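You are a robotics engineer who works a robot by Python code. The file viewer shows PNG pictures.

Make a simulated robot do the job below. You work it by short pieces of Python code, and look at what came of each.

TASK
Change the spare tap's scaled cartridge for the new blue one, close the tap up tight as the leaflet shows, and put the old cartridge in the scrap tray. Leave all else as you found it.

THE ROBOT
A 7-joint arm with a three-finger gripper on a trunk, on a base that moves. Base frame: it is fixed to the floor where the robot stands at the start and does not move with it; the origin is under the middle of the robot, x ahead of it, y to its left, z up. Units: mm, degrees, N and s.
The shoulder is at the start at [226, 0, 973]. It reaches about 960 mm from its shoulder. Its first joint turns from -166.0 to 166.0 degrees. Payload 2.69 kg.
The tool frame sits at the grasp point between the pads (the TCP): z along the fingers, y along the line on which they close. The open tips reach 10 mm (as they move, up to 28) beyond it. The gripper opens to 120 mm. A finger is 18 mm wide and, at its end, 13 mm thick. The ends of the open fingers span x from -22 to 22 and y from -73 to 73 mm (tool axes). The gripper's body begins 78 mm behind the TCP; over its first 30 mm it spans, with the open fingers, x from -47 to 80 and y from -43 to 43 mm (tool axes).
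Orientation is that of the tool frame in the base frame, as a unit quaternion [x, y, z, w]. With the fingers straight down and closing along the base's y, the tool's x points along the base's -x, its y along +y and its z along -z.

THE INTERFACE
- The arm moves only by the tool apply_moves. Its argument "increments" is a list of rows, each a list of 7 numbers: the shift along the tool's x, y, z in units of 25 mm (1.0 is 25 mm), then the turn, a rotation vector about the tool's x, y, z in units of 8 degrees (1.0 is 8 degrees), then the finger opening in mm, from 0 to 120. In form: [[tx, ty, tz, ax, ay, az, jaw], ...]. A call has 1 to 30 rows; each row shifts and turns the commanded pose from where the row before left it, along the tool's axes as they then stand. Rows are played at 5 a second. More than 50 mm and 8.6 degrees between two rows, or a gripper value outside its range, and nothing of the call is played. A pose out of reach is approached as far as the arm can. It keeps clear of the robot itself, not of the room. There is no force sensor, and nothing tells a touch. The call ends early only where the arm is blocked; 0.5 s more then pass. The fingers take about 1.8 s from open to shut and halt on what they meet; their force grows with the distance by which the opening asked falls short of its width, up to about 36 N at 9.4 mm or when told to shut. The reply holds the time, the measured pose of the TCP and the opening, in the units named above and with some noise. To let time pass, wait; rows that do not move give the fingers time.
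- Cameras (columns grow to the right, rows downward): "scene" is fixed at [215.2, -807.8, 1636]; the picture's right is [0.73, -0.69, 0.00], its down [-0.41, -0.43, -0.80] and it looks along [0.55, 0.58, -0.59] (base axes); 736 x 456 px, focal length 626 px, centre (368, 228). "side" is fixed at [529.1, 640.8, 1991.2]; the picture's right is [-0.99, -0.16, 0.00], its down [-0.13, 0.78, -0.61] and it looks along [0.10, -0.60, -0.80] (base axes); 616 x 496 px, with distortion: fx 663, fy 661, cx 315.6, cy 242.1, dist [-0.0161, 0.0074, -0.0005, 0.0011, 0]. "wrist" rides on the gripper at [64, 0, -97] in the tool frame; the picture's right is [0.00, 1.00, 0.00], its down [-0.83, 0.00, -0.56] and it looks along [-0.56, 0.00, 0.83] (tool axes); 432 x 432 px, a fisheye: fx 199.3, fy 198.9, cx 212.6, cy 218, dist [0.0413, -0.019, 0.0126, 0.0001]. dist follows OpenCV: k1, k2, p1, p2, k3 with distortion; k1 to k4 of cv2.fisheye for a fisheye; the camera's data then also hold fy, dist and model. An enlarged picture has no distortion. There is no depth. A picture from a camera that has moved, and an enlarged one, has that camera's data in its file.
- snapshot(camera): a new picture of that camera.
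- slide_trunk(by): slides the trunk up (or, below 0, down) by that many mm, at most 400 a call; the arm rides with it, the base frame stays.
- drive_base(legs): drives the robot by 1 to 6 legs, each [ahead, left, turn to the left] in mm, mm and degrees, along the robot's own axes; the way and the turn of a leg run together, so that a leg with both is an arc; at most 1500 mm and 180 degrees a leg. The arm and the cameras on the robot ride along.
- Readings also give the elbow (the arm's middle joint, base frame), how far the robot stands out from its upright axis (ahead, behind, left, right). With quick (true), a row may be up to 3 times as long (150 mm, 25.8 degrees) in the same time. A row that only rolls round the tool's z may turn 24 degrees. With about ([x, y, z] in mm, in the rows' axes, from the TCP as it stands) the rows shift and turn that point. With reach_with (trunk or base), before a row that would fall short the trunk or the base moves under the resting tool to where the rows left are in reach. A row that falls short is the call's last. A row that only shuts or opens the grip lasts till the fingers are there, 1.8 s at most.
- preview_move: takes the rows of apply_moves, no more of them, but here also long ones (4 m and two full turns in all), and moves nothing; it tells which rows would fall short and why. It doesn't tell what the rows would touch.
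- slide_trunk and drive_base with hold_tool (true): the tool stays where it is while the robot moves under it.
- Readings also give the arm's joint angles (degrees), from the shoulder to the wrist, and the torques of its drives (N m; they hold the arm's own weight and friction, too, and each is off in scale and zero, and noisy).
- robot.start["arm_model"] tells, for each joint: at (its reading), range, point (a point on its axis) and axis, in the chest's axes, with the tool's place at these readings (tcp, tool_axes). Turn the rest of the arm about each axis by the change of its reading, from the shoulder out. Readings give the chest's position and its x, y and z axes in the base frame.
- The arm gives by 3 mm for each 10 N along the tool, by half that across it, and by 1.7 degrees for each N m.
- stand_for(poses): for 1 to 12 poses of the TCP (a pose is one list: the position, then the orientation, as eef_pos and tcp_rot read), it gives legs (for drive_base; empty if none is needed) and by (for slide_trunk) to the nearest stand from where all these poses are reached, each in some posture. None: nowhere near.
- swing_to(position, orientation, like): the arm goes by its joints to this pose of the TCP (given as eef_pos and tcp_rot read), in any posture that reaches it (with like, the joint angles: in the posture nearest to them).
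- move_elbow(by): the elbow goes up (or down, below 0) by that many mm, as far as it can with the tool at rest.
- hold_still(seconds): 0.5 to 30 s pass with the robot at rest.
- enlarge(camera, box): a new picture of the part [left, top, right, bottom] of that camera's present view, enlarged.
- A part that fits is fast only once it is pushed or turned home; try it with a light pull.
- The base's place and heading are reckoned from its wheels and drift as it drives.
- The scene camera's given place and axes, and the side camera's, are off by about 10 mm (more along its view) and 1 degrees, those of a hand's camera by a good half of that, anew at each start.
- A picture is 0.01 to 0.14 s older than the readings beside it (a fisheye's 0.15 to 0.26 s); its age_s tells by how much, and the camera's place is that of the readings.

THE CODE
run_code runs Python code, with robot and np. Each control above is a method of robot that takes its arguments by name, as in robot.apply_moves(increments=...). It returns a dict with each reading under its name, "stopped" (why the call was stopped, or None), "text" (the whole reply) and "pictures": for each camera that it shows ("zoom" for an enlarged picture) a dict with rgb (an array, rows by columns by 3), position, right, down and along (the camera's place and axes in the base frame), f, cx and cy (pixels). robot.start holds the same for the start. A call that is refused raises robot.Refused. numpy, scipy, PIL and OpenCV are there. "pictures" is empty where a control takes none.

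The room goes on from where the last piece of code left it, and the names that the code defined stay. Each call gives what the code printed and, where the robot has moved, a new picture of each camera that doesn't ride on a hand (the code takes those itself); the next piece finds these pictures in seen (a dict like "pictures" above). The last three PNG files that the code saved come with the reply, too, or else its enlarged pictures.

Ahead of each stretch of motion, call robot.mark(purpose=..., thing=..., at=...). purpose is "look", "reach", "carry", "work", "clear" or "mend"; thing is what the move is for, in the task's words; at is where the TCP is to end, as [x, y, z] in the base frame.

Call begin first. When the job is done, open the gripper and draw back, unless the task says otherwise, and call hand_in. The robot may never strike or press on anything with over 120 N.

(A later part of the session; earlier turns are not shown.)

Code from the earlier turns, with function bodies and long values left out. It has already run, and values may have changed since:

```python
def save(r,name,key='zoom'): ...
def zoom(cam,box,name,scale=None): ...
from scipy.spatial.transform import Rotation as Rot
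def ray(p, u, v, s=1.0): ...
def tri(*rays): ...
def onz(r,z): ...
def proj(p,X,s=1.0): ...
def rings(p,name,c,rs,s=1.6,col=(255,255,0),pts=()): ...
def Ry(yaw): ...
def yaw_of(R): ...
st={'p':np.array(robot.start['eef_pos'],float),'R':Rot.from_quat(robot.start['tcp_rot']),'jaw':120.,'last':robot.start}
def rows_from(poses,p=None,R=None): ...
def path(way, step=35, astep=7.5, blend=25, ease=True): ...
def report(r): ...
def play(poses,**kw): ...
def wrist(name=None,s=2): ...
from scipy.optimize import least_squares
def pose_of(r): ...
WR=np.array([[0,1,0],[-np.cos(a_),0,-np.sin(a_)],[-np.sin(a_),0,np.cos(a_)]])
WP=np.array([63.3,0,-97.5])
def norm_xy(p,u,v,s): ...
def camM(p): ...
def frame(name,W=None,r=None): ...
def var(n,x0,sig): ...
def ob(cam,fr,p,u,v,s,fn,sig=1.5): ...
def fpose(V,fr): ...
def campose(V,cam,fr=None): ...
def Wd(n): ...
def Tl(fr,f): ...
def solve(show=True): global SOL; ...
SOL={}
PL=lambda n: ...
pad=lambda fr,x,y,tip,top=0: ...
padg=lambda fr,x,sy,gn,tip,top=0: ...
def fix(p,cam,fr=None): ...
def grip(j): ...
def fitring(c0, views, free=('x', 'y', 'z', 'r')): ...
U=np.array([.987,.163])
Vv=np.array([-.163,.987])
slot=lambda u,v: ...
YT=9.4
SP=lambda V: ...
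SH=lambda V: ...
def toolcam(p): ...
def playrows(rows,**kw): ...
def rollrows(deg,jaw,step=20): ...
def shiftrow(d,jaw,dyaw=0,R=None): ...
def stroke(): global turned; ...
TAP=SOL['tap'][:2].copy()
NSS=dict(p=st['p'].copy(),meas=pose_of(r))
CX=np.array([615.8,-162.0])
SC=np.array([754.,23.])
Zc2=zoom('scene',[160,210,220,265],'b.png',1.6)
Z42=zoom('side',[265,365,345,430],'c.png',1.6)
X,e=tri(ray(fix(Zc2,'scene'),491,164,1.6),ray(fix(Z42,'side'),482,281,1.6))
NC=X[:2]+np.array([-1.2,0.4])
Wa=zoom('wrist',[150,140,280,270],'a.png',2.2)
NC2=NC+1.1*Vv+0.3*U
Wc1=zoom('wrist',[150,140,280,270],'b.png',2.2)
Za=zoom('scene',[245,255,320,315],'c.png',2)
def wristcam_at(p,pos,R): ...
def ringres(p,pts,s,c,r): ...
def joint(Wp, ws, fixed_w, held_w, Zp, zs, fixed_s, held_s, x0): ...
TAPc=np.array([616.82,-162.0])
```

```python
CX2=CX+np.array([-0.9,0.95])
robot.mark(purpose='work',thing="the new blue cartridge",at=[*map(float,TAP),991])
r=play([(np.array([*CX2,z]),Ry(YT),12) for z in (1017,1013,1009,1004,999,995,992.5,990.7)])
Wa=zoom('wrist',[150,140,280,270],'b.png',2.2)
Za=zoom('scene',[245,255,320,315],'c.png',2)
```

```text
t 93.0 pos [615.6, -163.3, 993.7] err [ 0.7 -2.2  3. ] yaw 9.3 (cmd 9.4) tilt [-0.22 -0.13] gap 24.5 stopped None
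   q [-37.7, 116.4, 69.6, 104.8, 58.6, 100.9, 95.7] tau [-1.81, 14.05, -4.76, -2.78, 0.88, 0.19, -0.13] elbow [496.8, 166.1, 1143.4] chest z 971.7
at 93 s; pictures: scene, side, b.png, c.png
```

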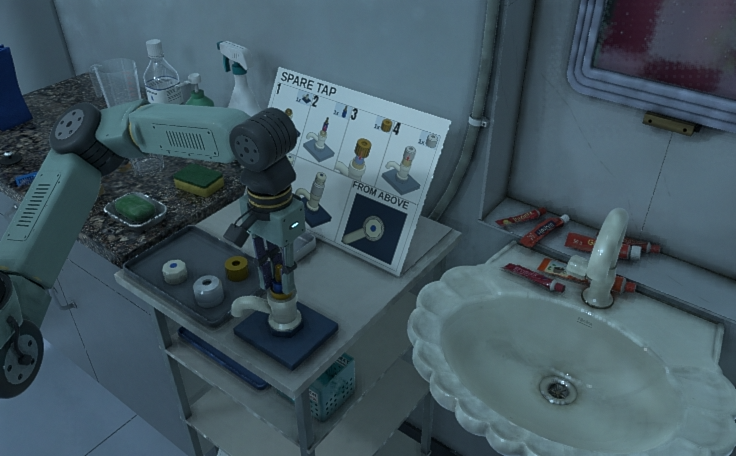

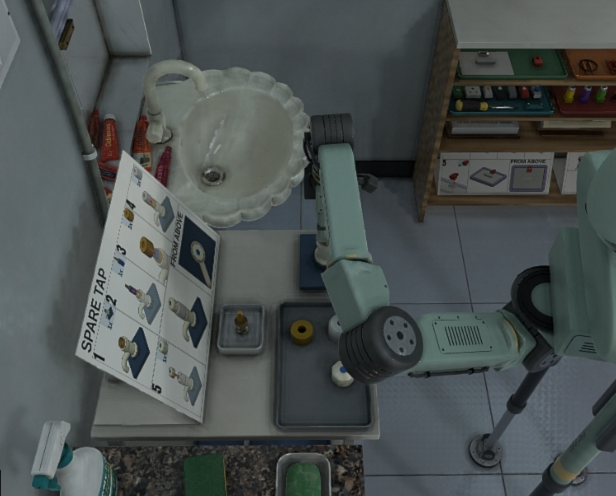

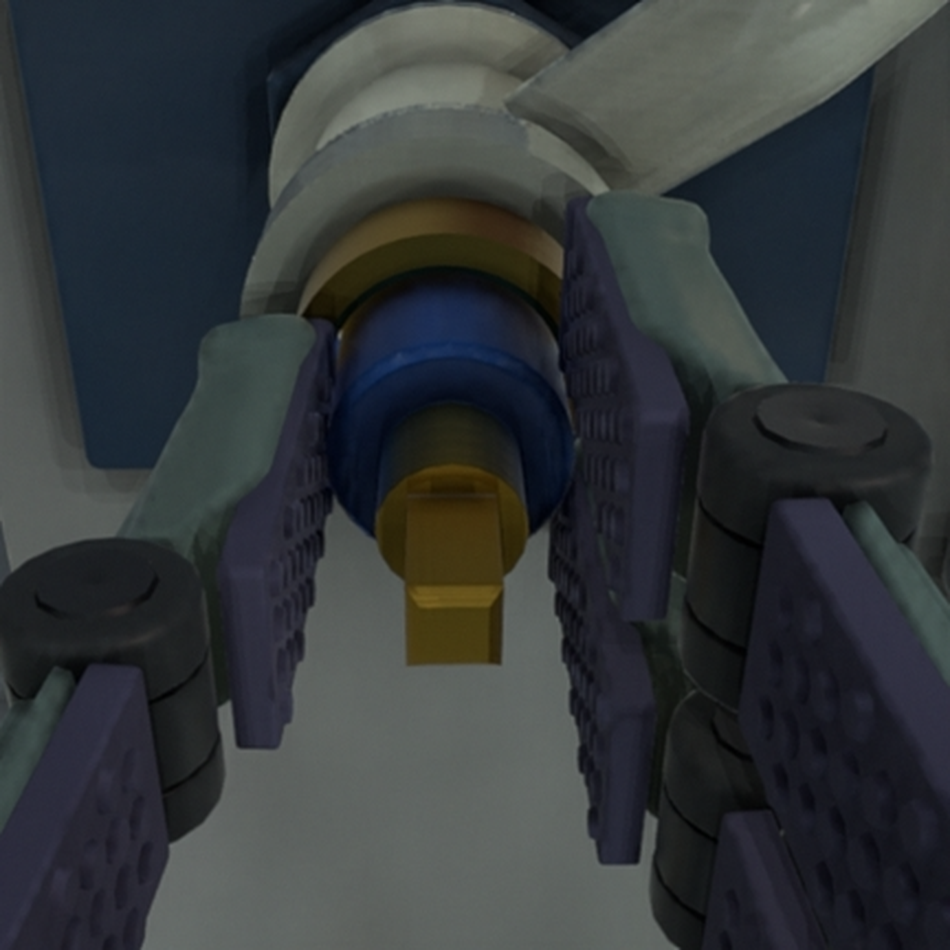

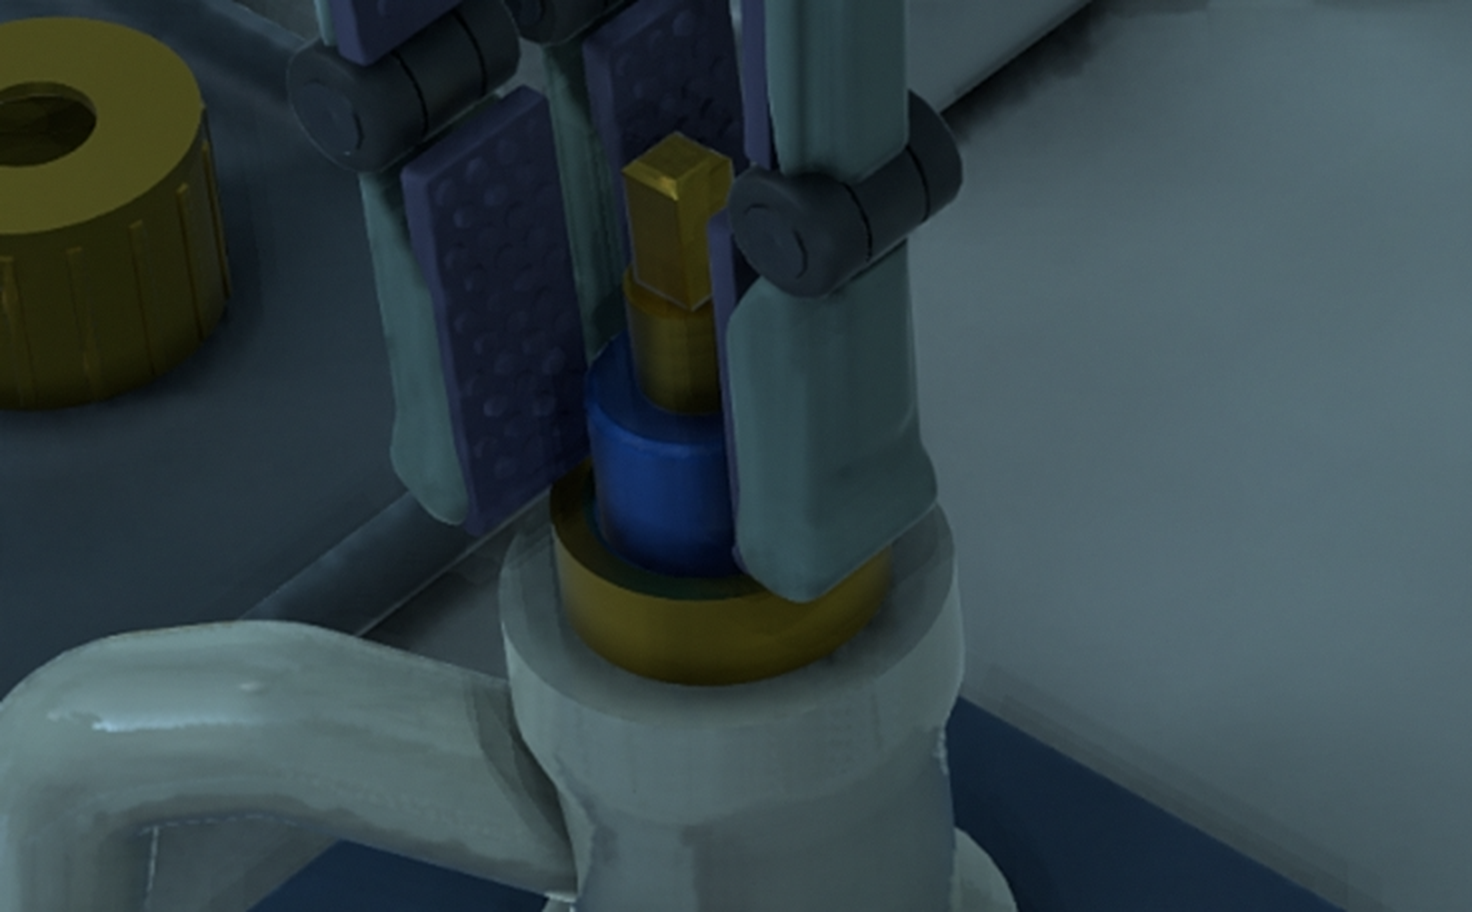

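```python
sc=fix(Za,'scene')
def zat(p,u,v,s,xy):
    o,d=ray(p,u,v,s); t=((np.array(xy)-o[:2])@d[:2])/(d[:2]@d[:2]); X=o+d*t; return X.round(2),np.round(np.cross(d[:2]/np.linalg.norm(d[:2]),np.array(xy)-o[:2]),2)
c=TAPc+st['R'].apply([22,12.25,0])[:2]
print('pad tip',zat(sc,473,536,2,c))
print('spindle',zat(sc,677,159,2,TAPc),'old',zat(sc,680,169,2,TAPc))
zoom('scene',[268,278,298,303],'a.png',2)
```

```text
pad tip (array([ 592.31, -153.04,  964.44]), np.float64(-0.93))
spindle (array([ 616.85, -162.02, 1006.63]), np.float64(0.04)) old (array([ 617.  , -162.11, 1005.27]), np.float64(0.22))
at 93 s; pictures: a.png
```

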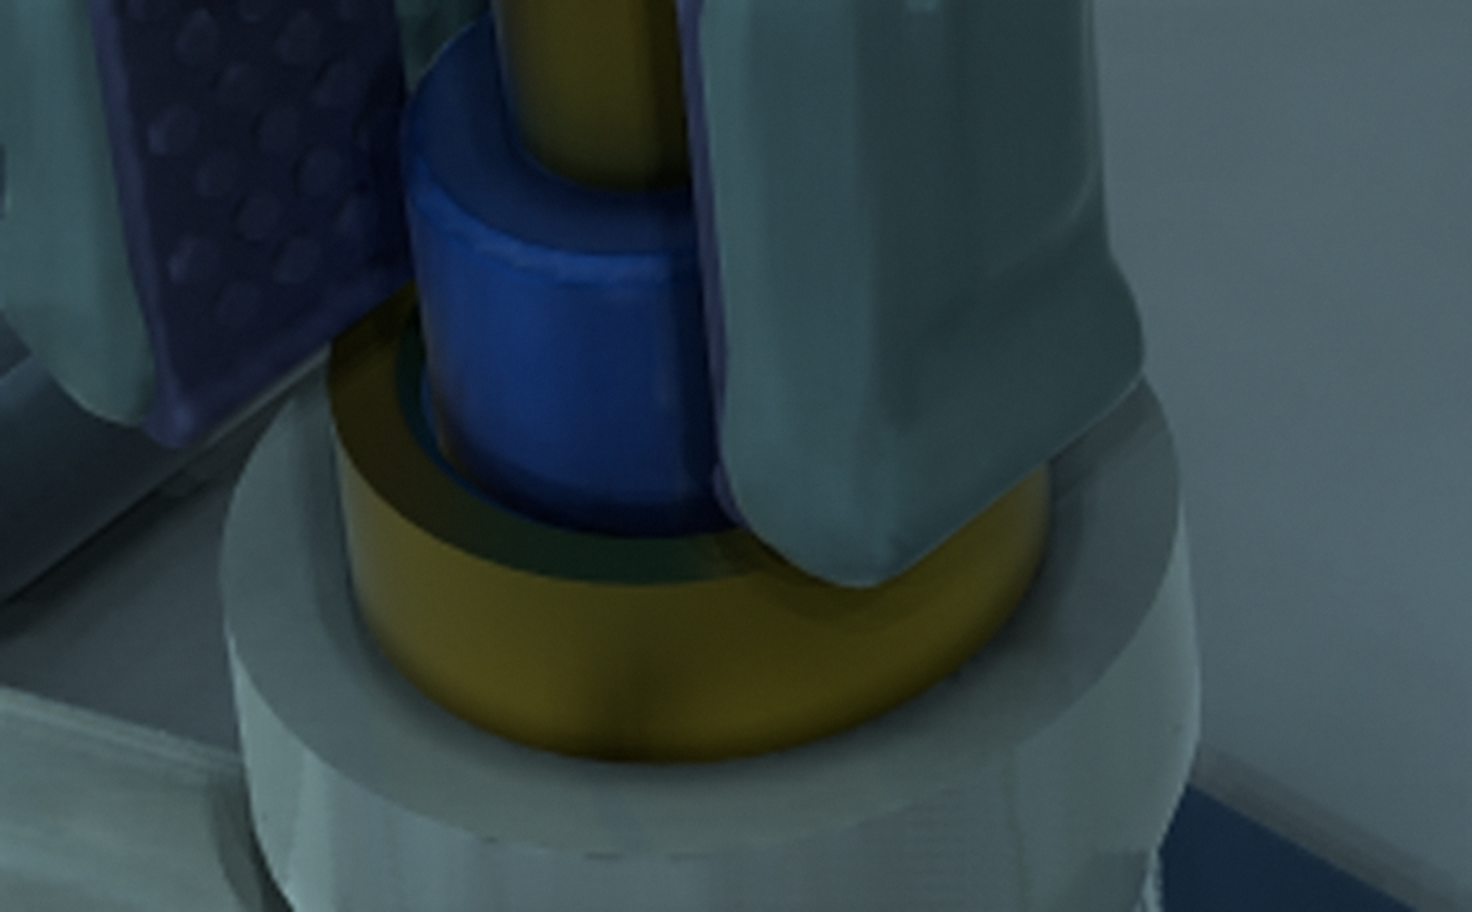

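```python
CX3=CX2+np.array([0.1,-0.6])
r=play([(np.array([*CX3,z]),Ry(YT),12) for z in (989.3,988,987.2)])
Wa=zoom('wrist',[150,140,280,270],'b.png',2.2)
Za=zoom('scene',[245,255,320,315],'c.png',2)
```

```text
t 93.8 pos [615.5, -163.3, 993.5] err [ 0.5 -1.7  6.3] yaw 9.4 (cmd 9.4) tilt [ 0.01 -0.11] gap 24.5 stopped None
   q [-37.7, 116.4, 69.7, 104.9, 58.8, 100.8, 95.6] tau [-1.07, 11.66, -2.64, -1.23, 0.43, 0.01, -0.14] elbow [496.8, 166.1, 1143.4] chest z 972.3
at 94 s; pictures: scene, side, b.png, c.png
```

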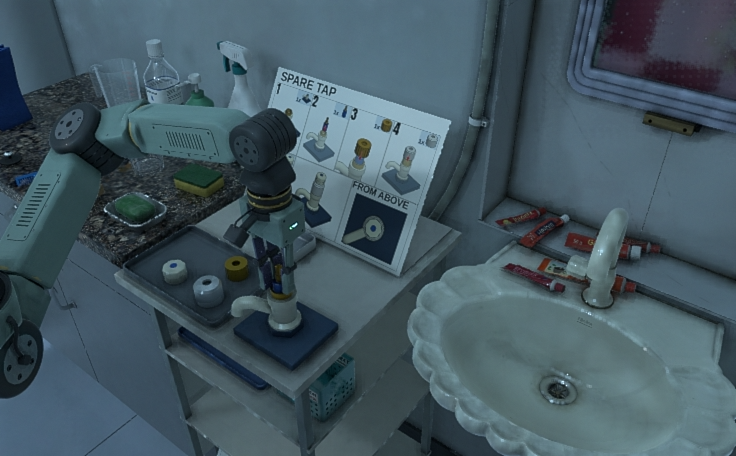

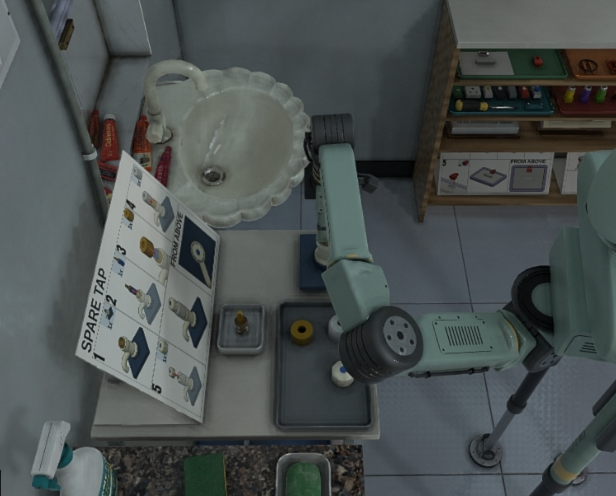

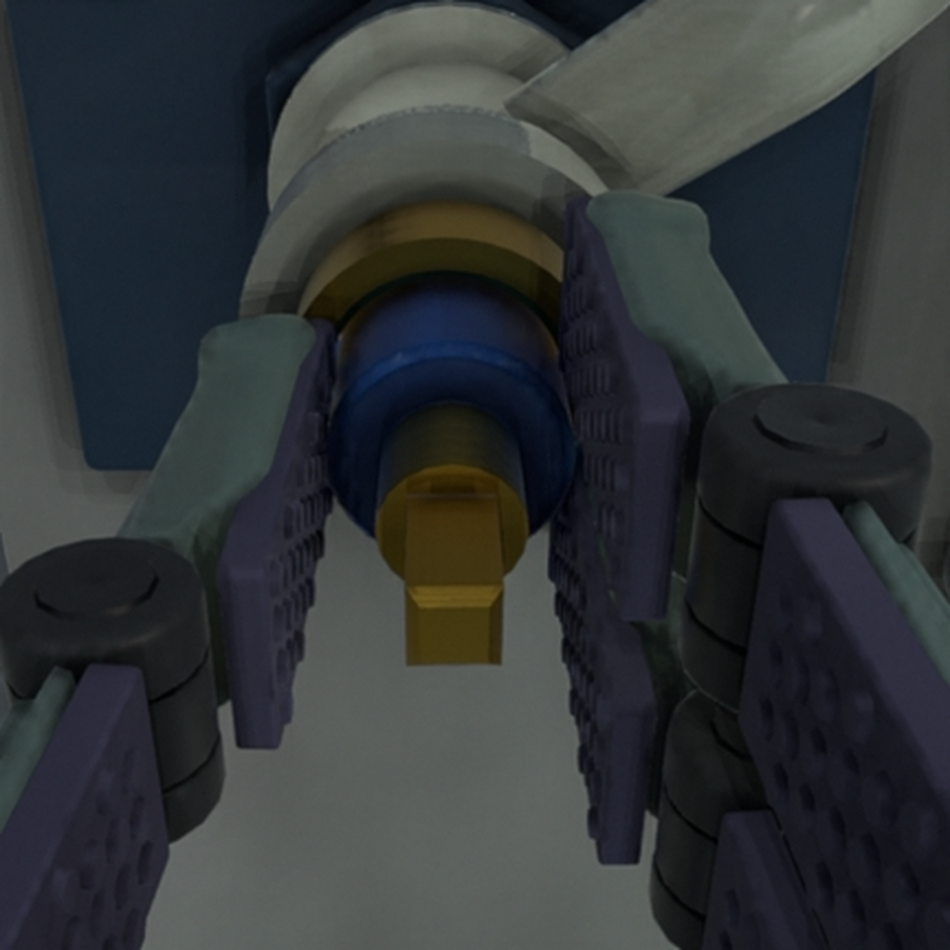

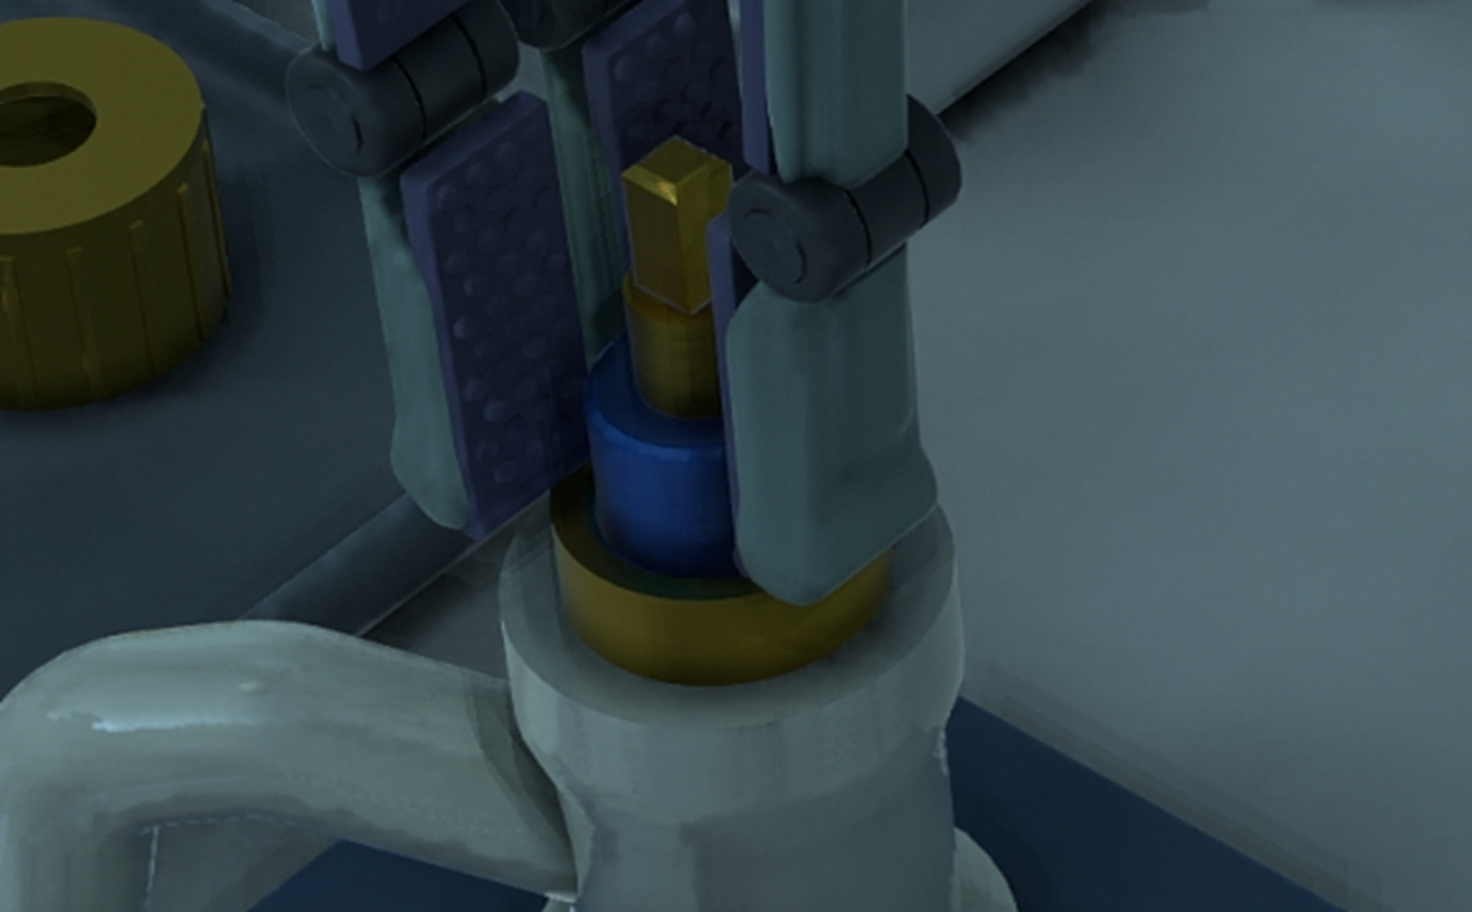

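```python
r=play([(np.array([*CX3,z]),Ry(YT),12) for z in (985.6,984.2)])
Za=zoom('scene',[245,255,320,315],'c.png',2)
```

```text
t 94.4 pos [615.4, -163.4, 993.4] err [ 0.4 -1.8  9.2] yaw 9.4 (cmd 9.4) tilt [0.23 0.02] gap 24.5 stopped None
   q [-37.7, 116.3, 69.7, 105.0, 58.9, 100.7, 95.5] tau [-1.42, 9.95, -1.37, -0.09, 0.02, -0.02, -0.07] elbow [496.8, 166.1, 1143.4] chest z 972.4
at 94 s; pictures: scene, side, c.png
```

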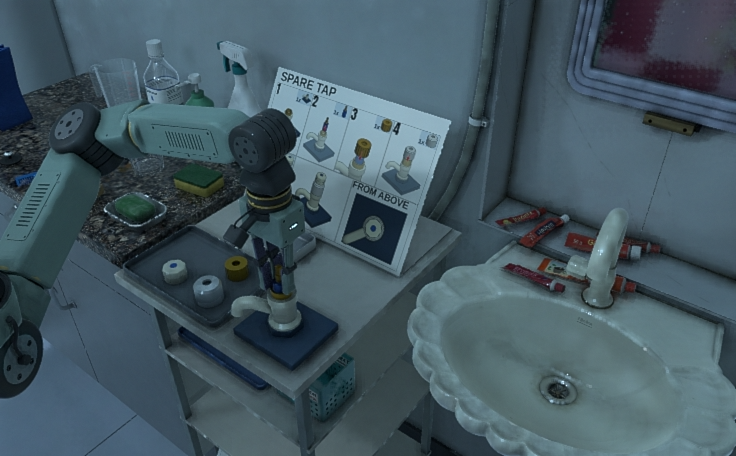

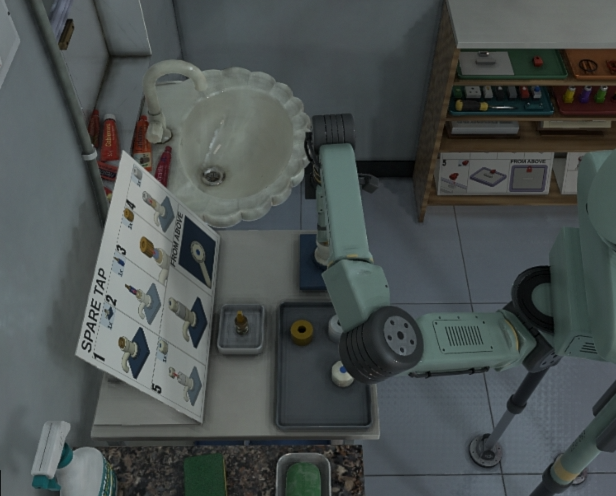

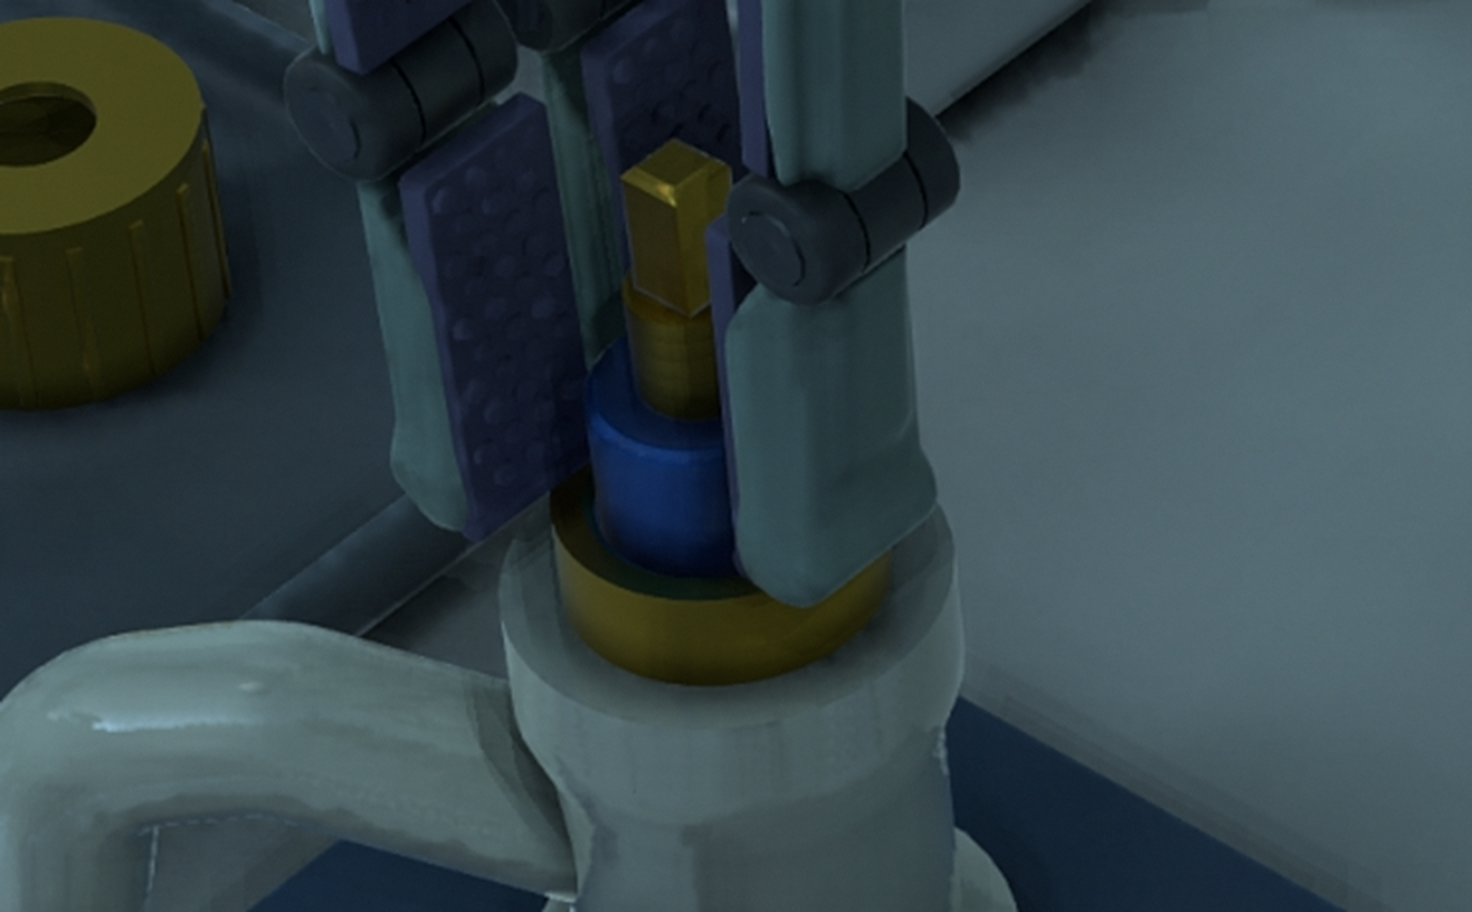

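```python
robot.mark(purpose='clear',thing="the new blue cartridge",at=[*map(float,TAP),1060])
r=play([(np.array([*CX3,988]),Ry(YT),12),(np.array([*CX3,990.7]),Ry(YT),12),(np.array([*CX3,990.7]),Ry(YT),42)])
Za=zoom('scene',[245,255,320,315],'a.png',2)
Zn1=zoom('scene',[212,245,262,290],'b.png',2)
Zn2=zoom('side',[280,312,324,352],'c.png',2)
```

```text
t 95.5 pos [617.7, -161.2, 991.5] err [2.7 0.5 0.8] yaw 9.3 (cmd 9.4) tilt [0. 0.] gap 42.0 stopped None
   q [-37.7, 116.2, 69.7, 104.9, 58.9, 100.8, 95.6] tau [0.02, 16.02, -6.17, -3.14, -0.28, -0.09, -0.1] elbow [498.8, 168.6, 1139.6] chest z 972.1
at 96 s; pictures: scene, side, a.png, b.png, c.png
```

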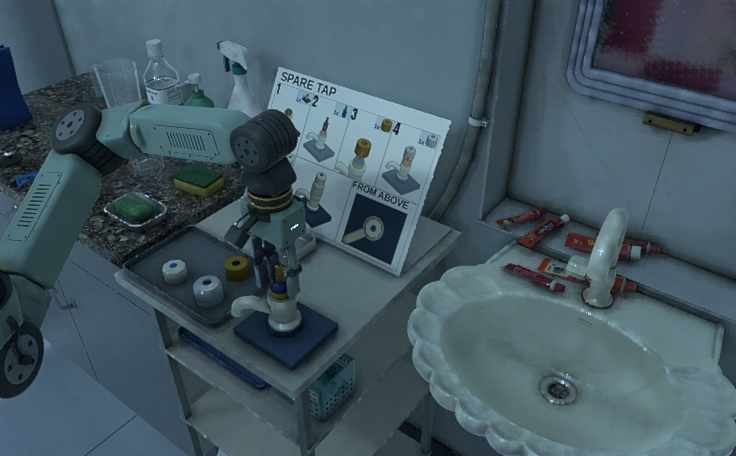

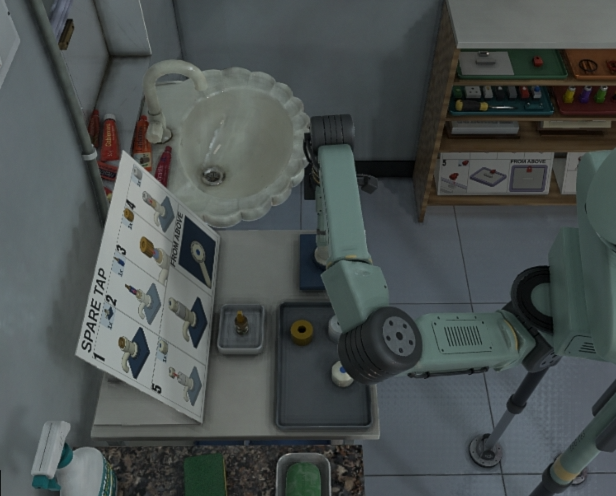

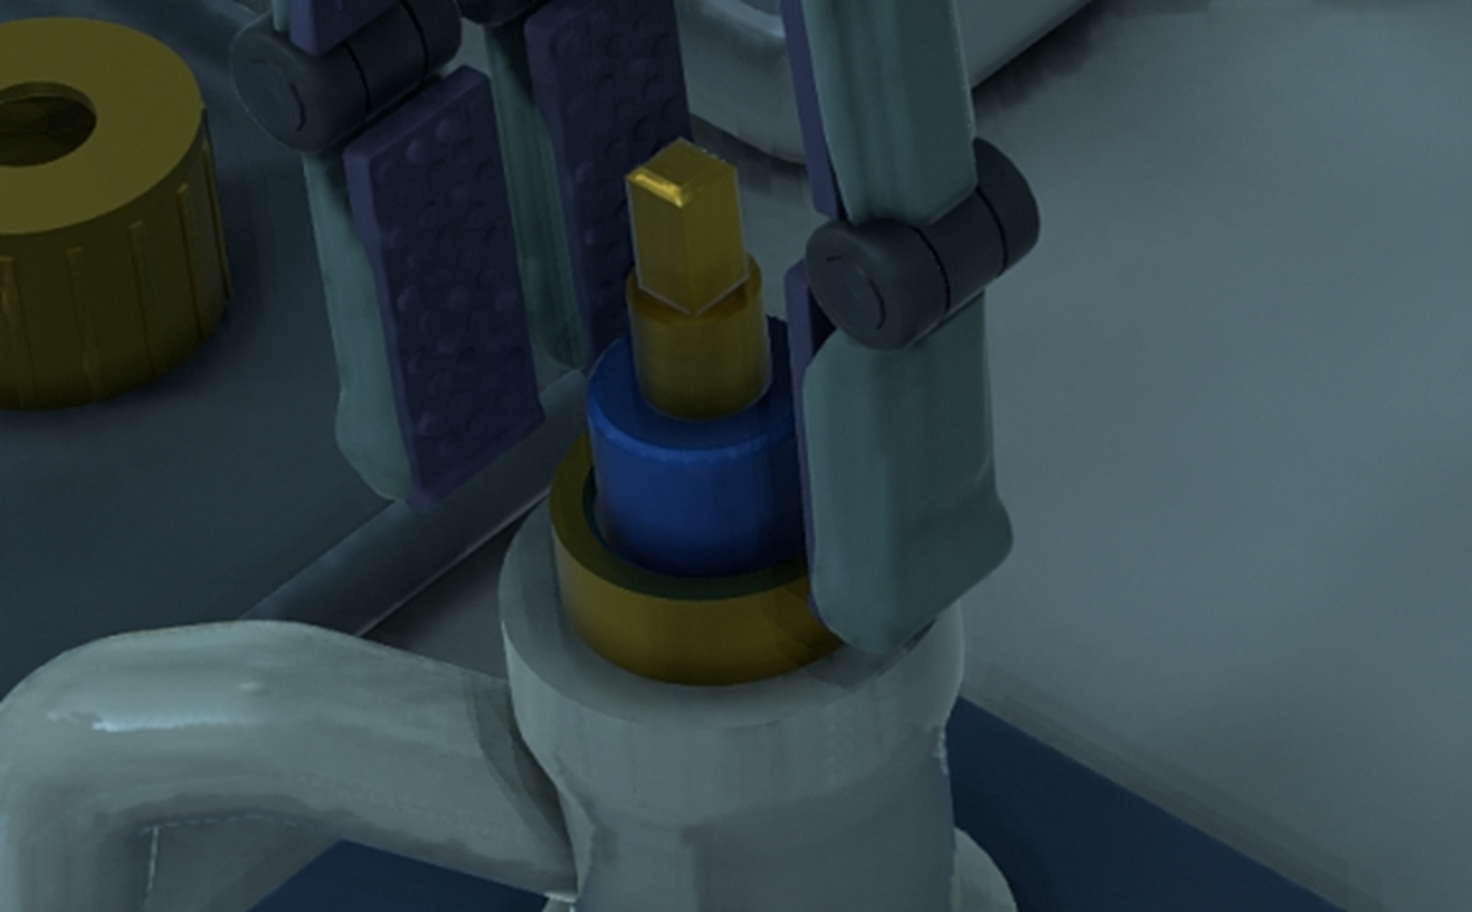

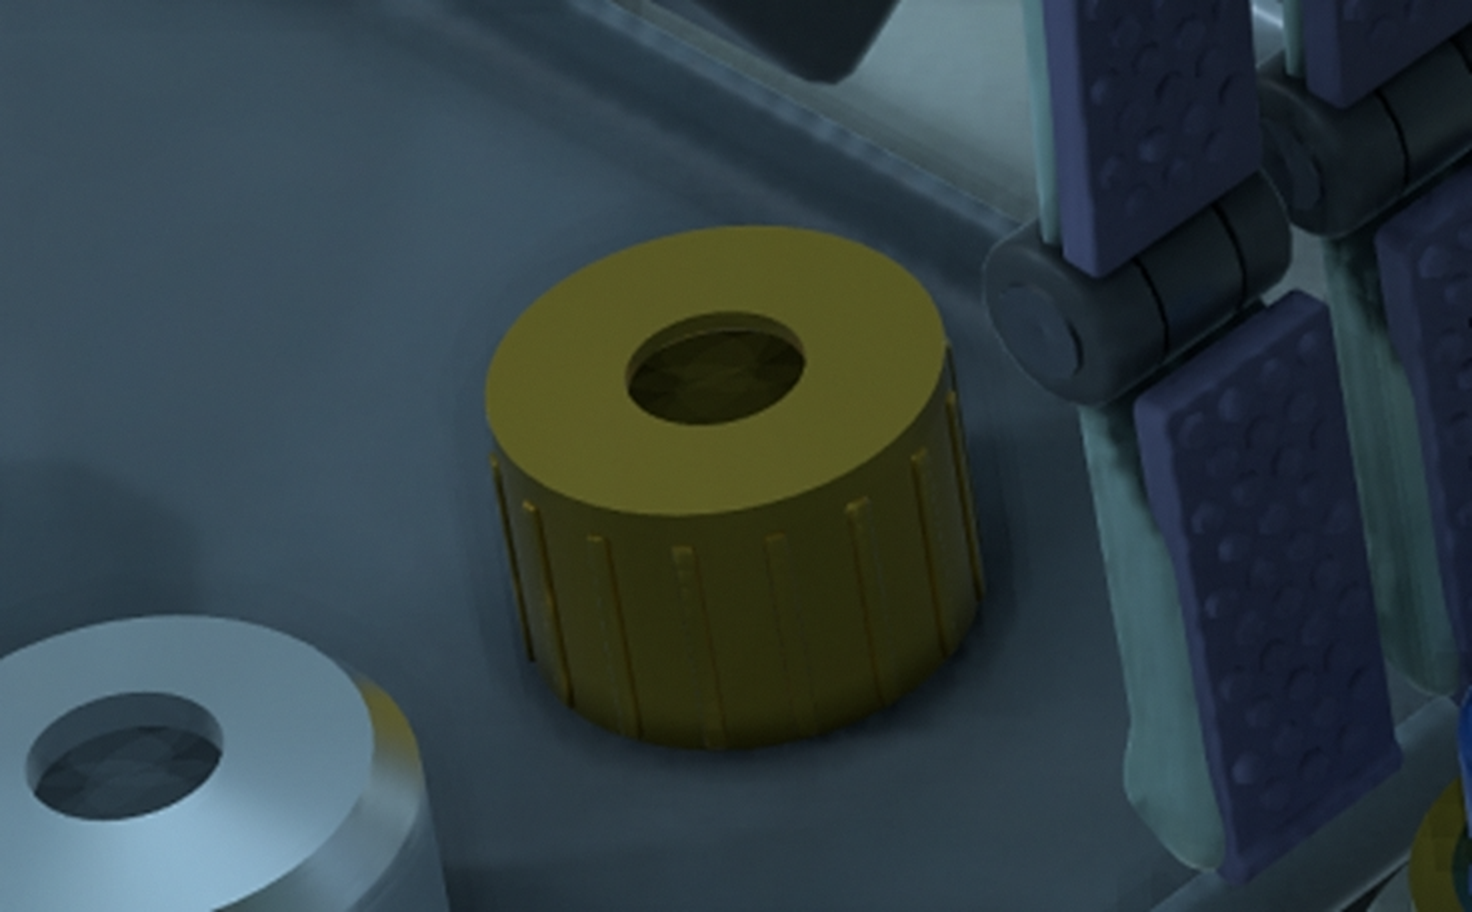

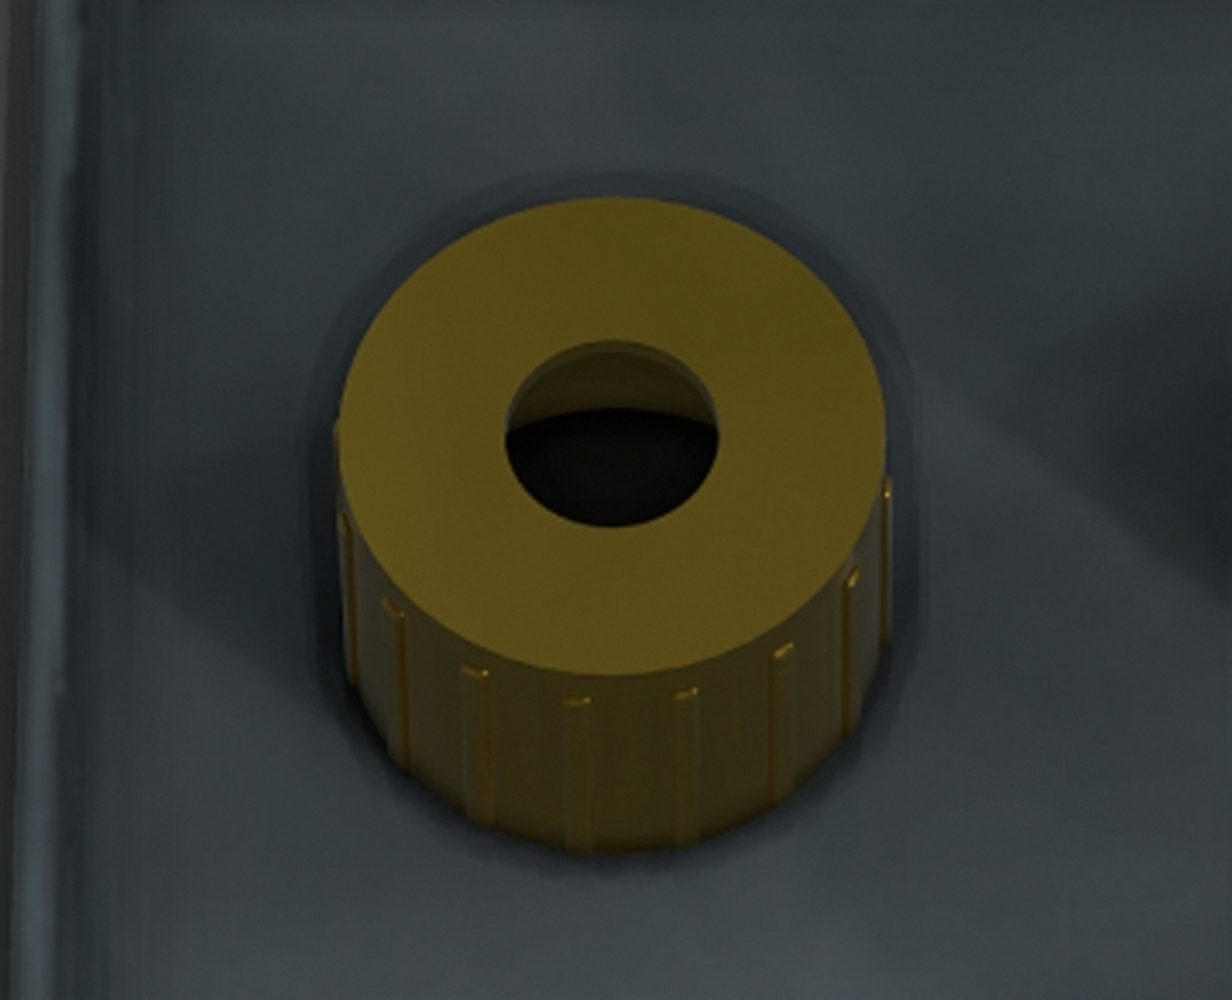

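```python
X,e=tri(ray(fix(Zn1,'scene'),716,368,2),ray(fix(Zn2,'side'),612,434,2)); print(X,e,NSS['p'])
NP=X[:2]+np.array([-1.0,0.4]); YN=170
robot.mark(purpose='reach',thing="the spare tap's brass nut",at=[*map(float,X[:2]),893.5])
pp=path([([*CX3,1062],42,52),([*NP,1010],135,58),([*NP,930],YN,58),([*NP,893.3],YN,57)],step=32,astep=8.3,blend=25)
print(len(pp),max(abs(x[5]) for x in rows_from(pp))*8)
r=play(pp)
Wa=zoom('wrist',[130,125,300,295],'a.png',2.2)
Za=zoom('scene',[200,230,275,300],'b.png',2)
```

```text
[639.3  18.9 890.3] [0.2, 0.2] [638.482  19.37  894.5  ]
22 8.278300229047899
t 100.4 pos [638.4, 18.1, 894.6] err [ 0.1 -1.2  1.3] yaw -190.1 (cmd -190.0) tilt [-0.09  0.24] gap 57.4 stopped None
   q [-64.4, 109.3, 76.9, 115.6, 67.1, 93.1, -44.0] tau [-0.75, 15.31, -6.7, -2.19, -0.14, -0.24, -0.07] elbow [406.2, 289.6, 1095.7] chest z 972.1
at 100 s; pictures: scene, side, a.png, b.png
```

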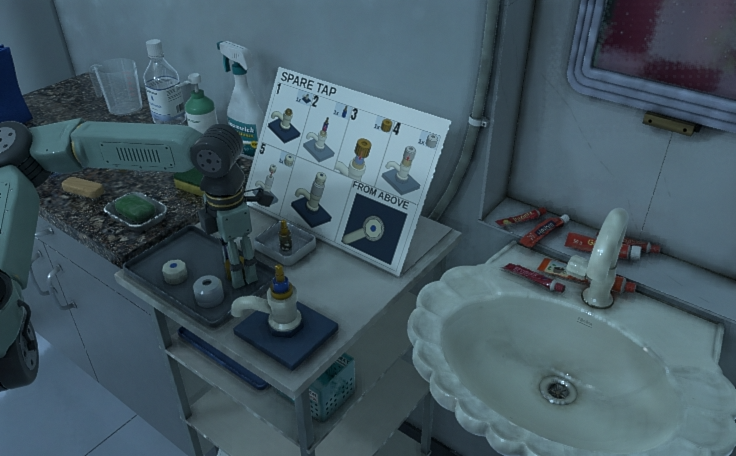

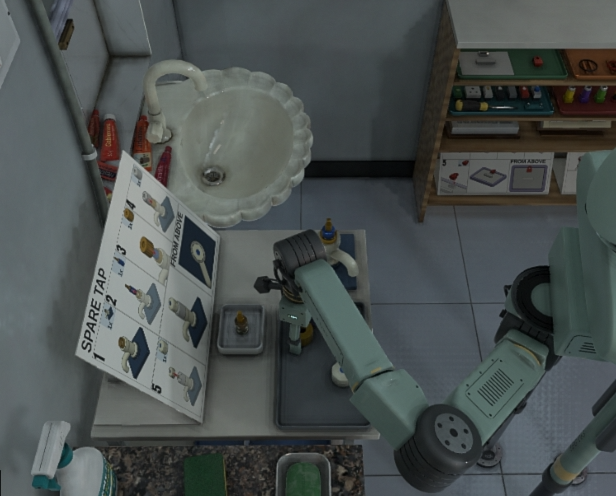

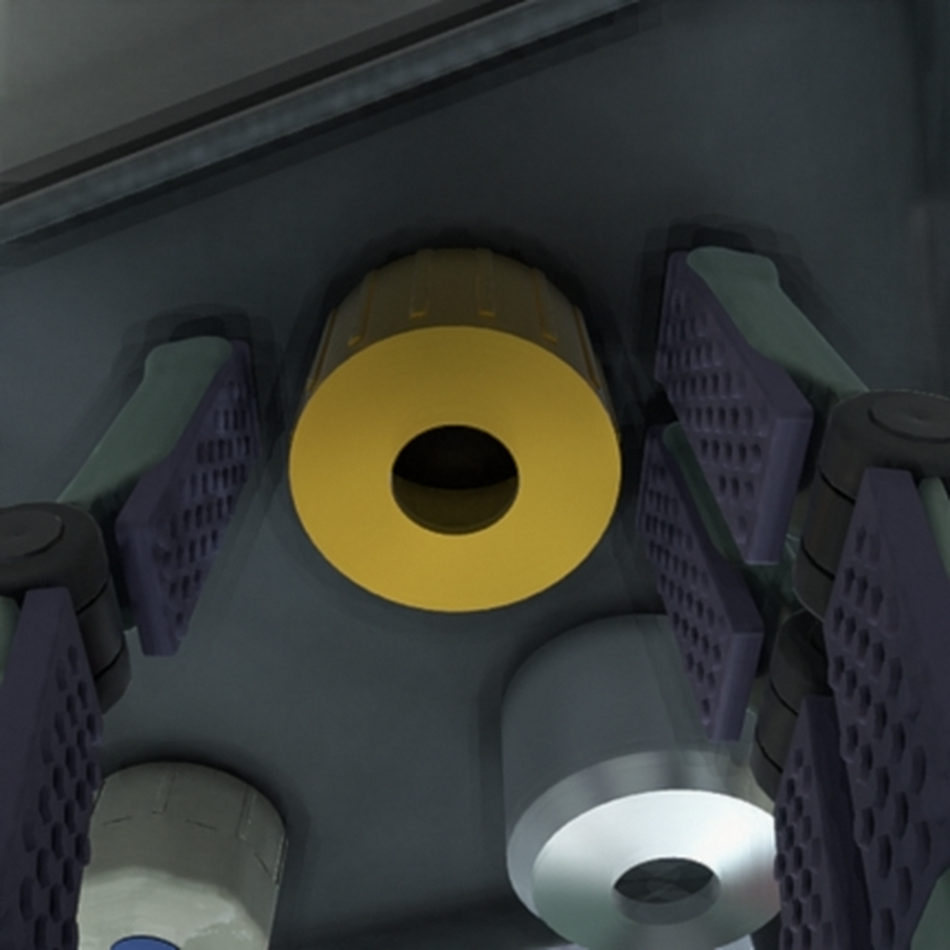

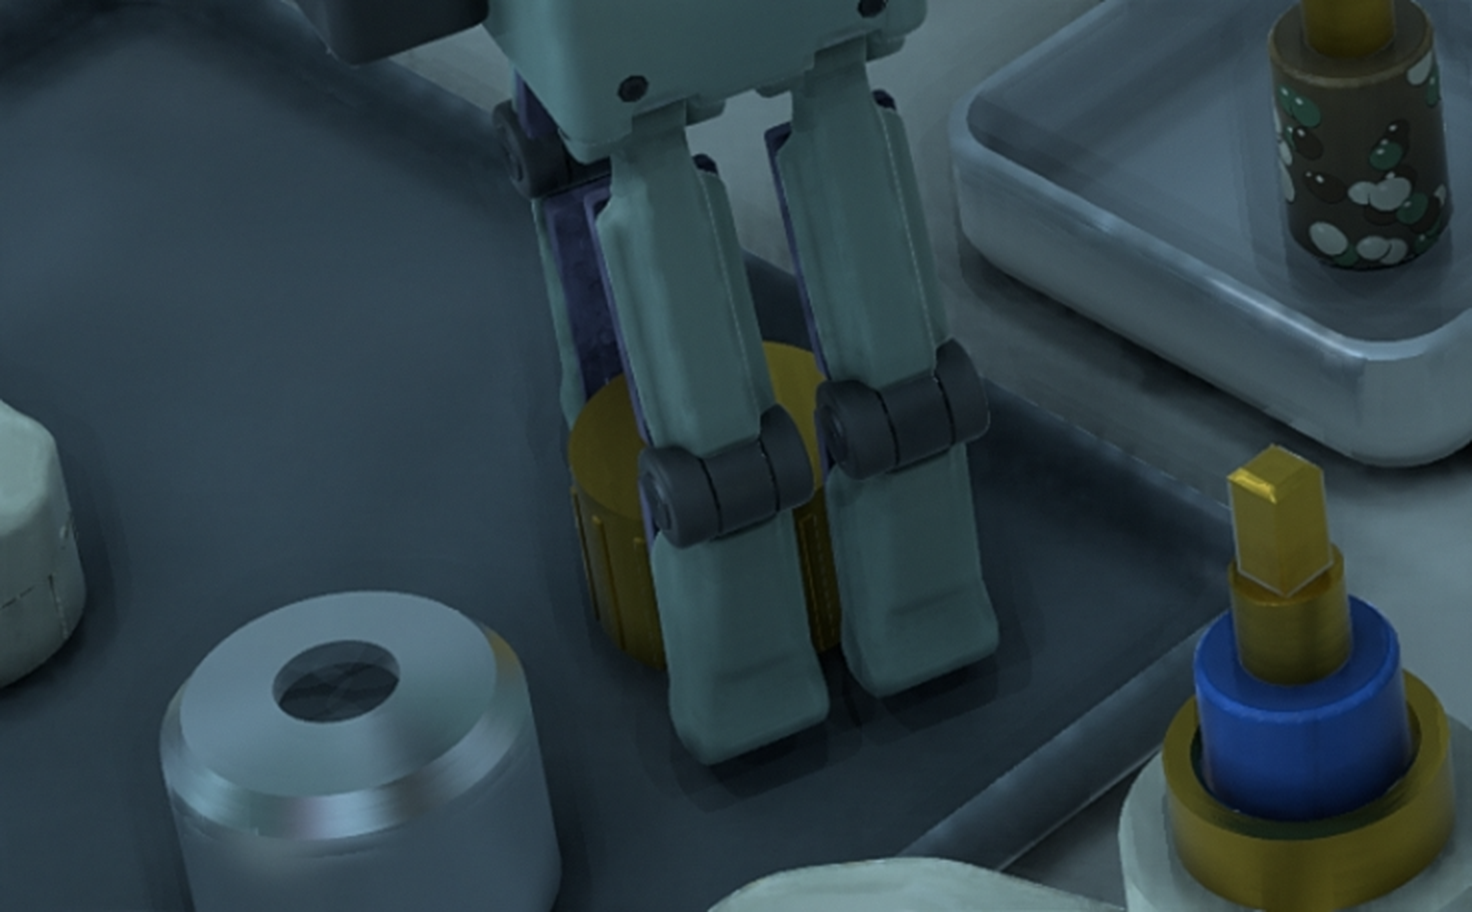

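```python
r=grip(25)
robot.mark(purpose='carry',thing="the spare tap's brass nut",at=[*map(float,TAP),990])
NX=np.array([615.7,-162.1]); YS=266
pp=path([([*NP,985],YN+15,25),([*NX,1085],YN+75,25),([*NX,1017],YS,25)],step=32,astep=8.3,blend=30)
print([p[0].round(0).tolist() for p in pp])
r=play(pp)
Wa=zoom('wrist',[130,125,300,295],'a.png',2.2)
Za=zoom('scene',[245,245,320,305],'b.png',2)
```

```text
t 101.3 pos [638.4, 18.1, 894.5] err [ 0.1 -1.2  1.2] yaw -190.1 (cmd -190.0) tilt [-0.09  0.24] gap 40.3 stopped None
   q [-64.4, 109.3, 77.0, 115.6, 67.1, 93.1, -44.0] tau [-0.28, 15.97, -6.54, -2.28, -0.23, -0.21, -0.11] elbow [406.2, 289.6, 1095.7] chest z 972.1
[[638.0, 19.0, 910.0], [638.0, 19.0, 939.0], [638.0, 18.0, 969.0], [637.0, 5.0, 991.0], [634.0, -17.0, 1005.0], [631.0, -40.0, 1018.0], [628.0, -63.0, 1030.0], [625.0, -86.0, 1043.0], [622.0, -109.0, 1056.0], [619.0, -133.0, 1069.0], [617.0, -152.0, 1075.0], [616.0, -161.0, 1065.0], [616.0, -162.0, 1042.0], [616.0, -162.0, 1024.0], [616.0, -162.0, 1017.0]]
t 104.7 pos [616.8, -163.1, 1017.0] err [ 1.1 -1.   0. ] yaw -94.1 (cmd -94.0) tilt [-0.33 -0.15] gap 40.3 stopped None
   q [-38.4, 120.7, 70.0, 101.7, 55.0, 100.6, -158.1] tau [-0.74, 14.91, -6.32, -3.46, -0.14, -0.14, -0.07] elbow [483.2, 160.4, 1165.7] chest z 974.5
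at 105 s; pictures: scene, side, a.png, b.png
```

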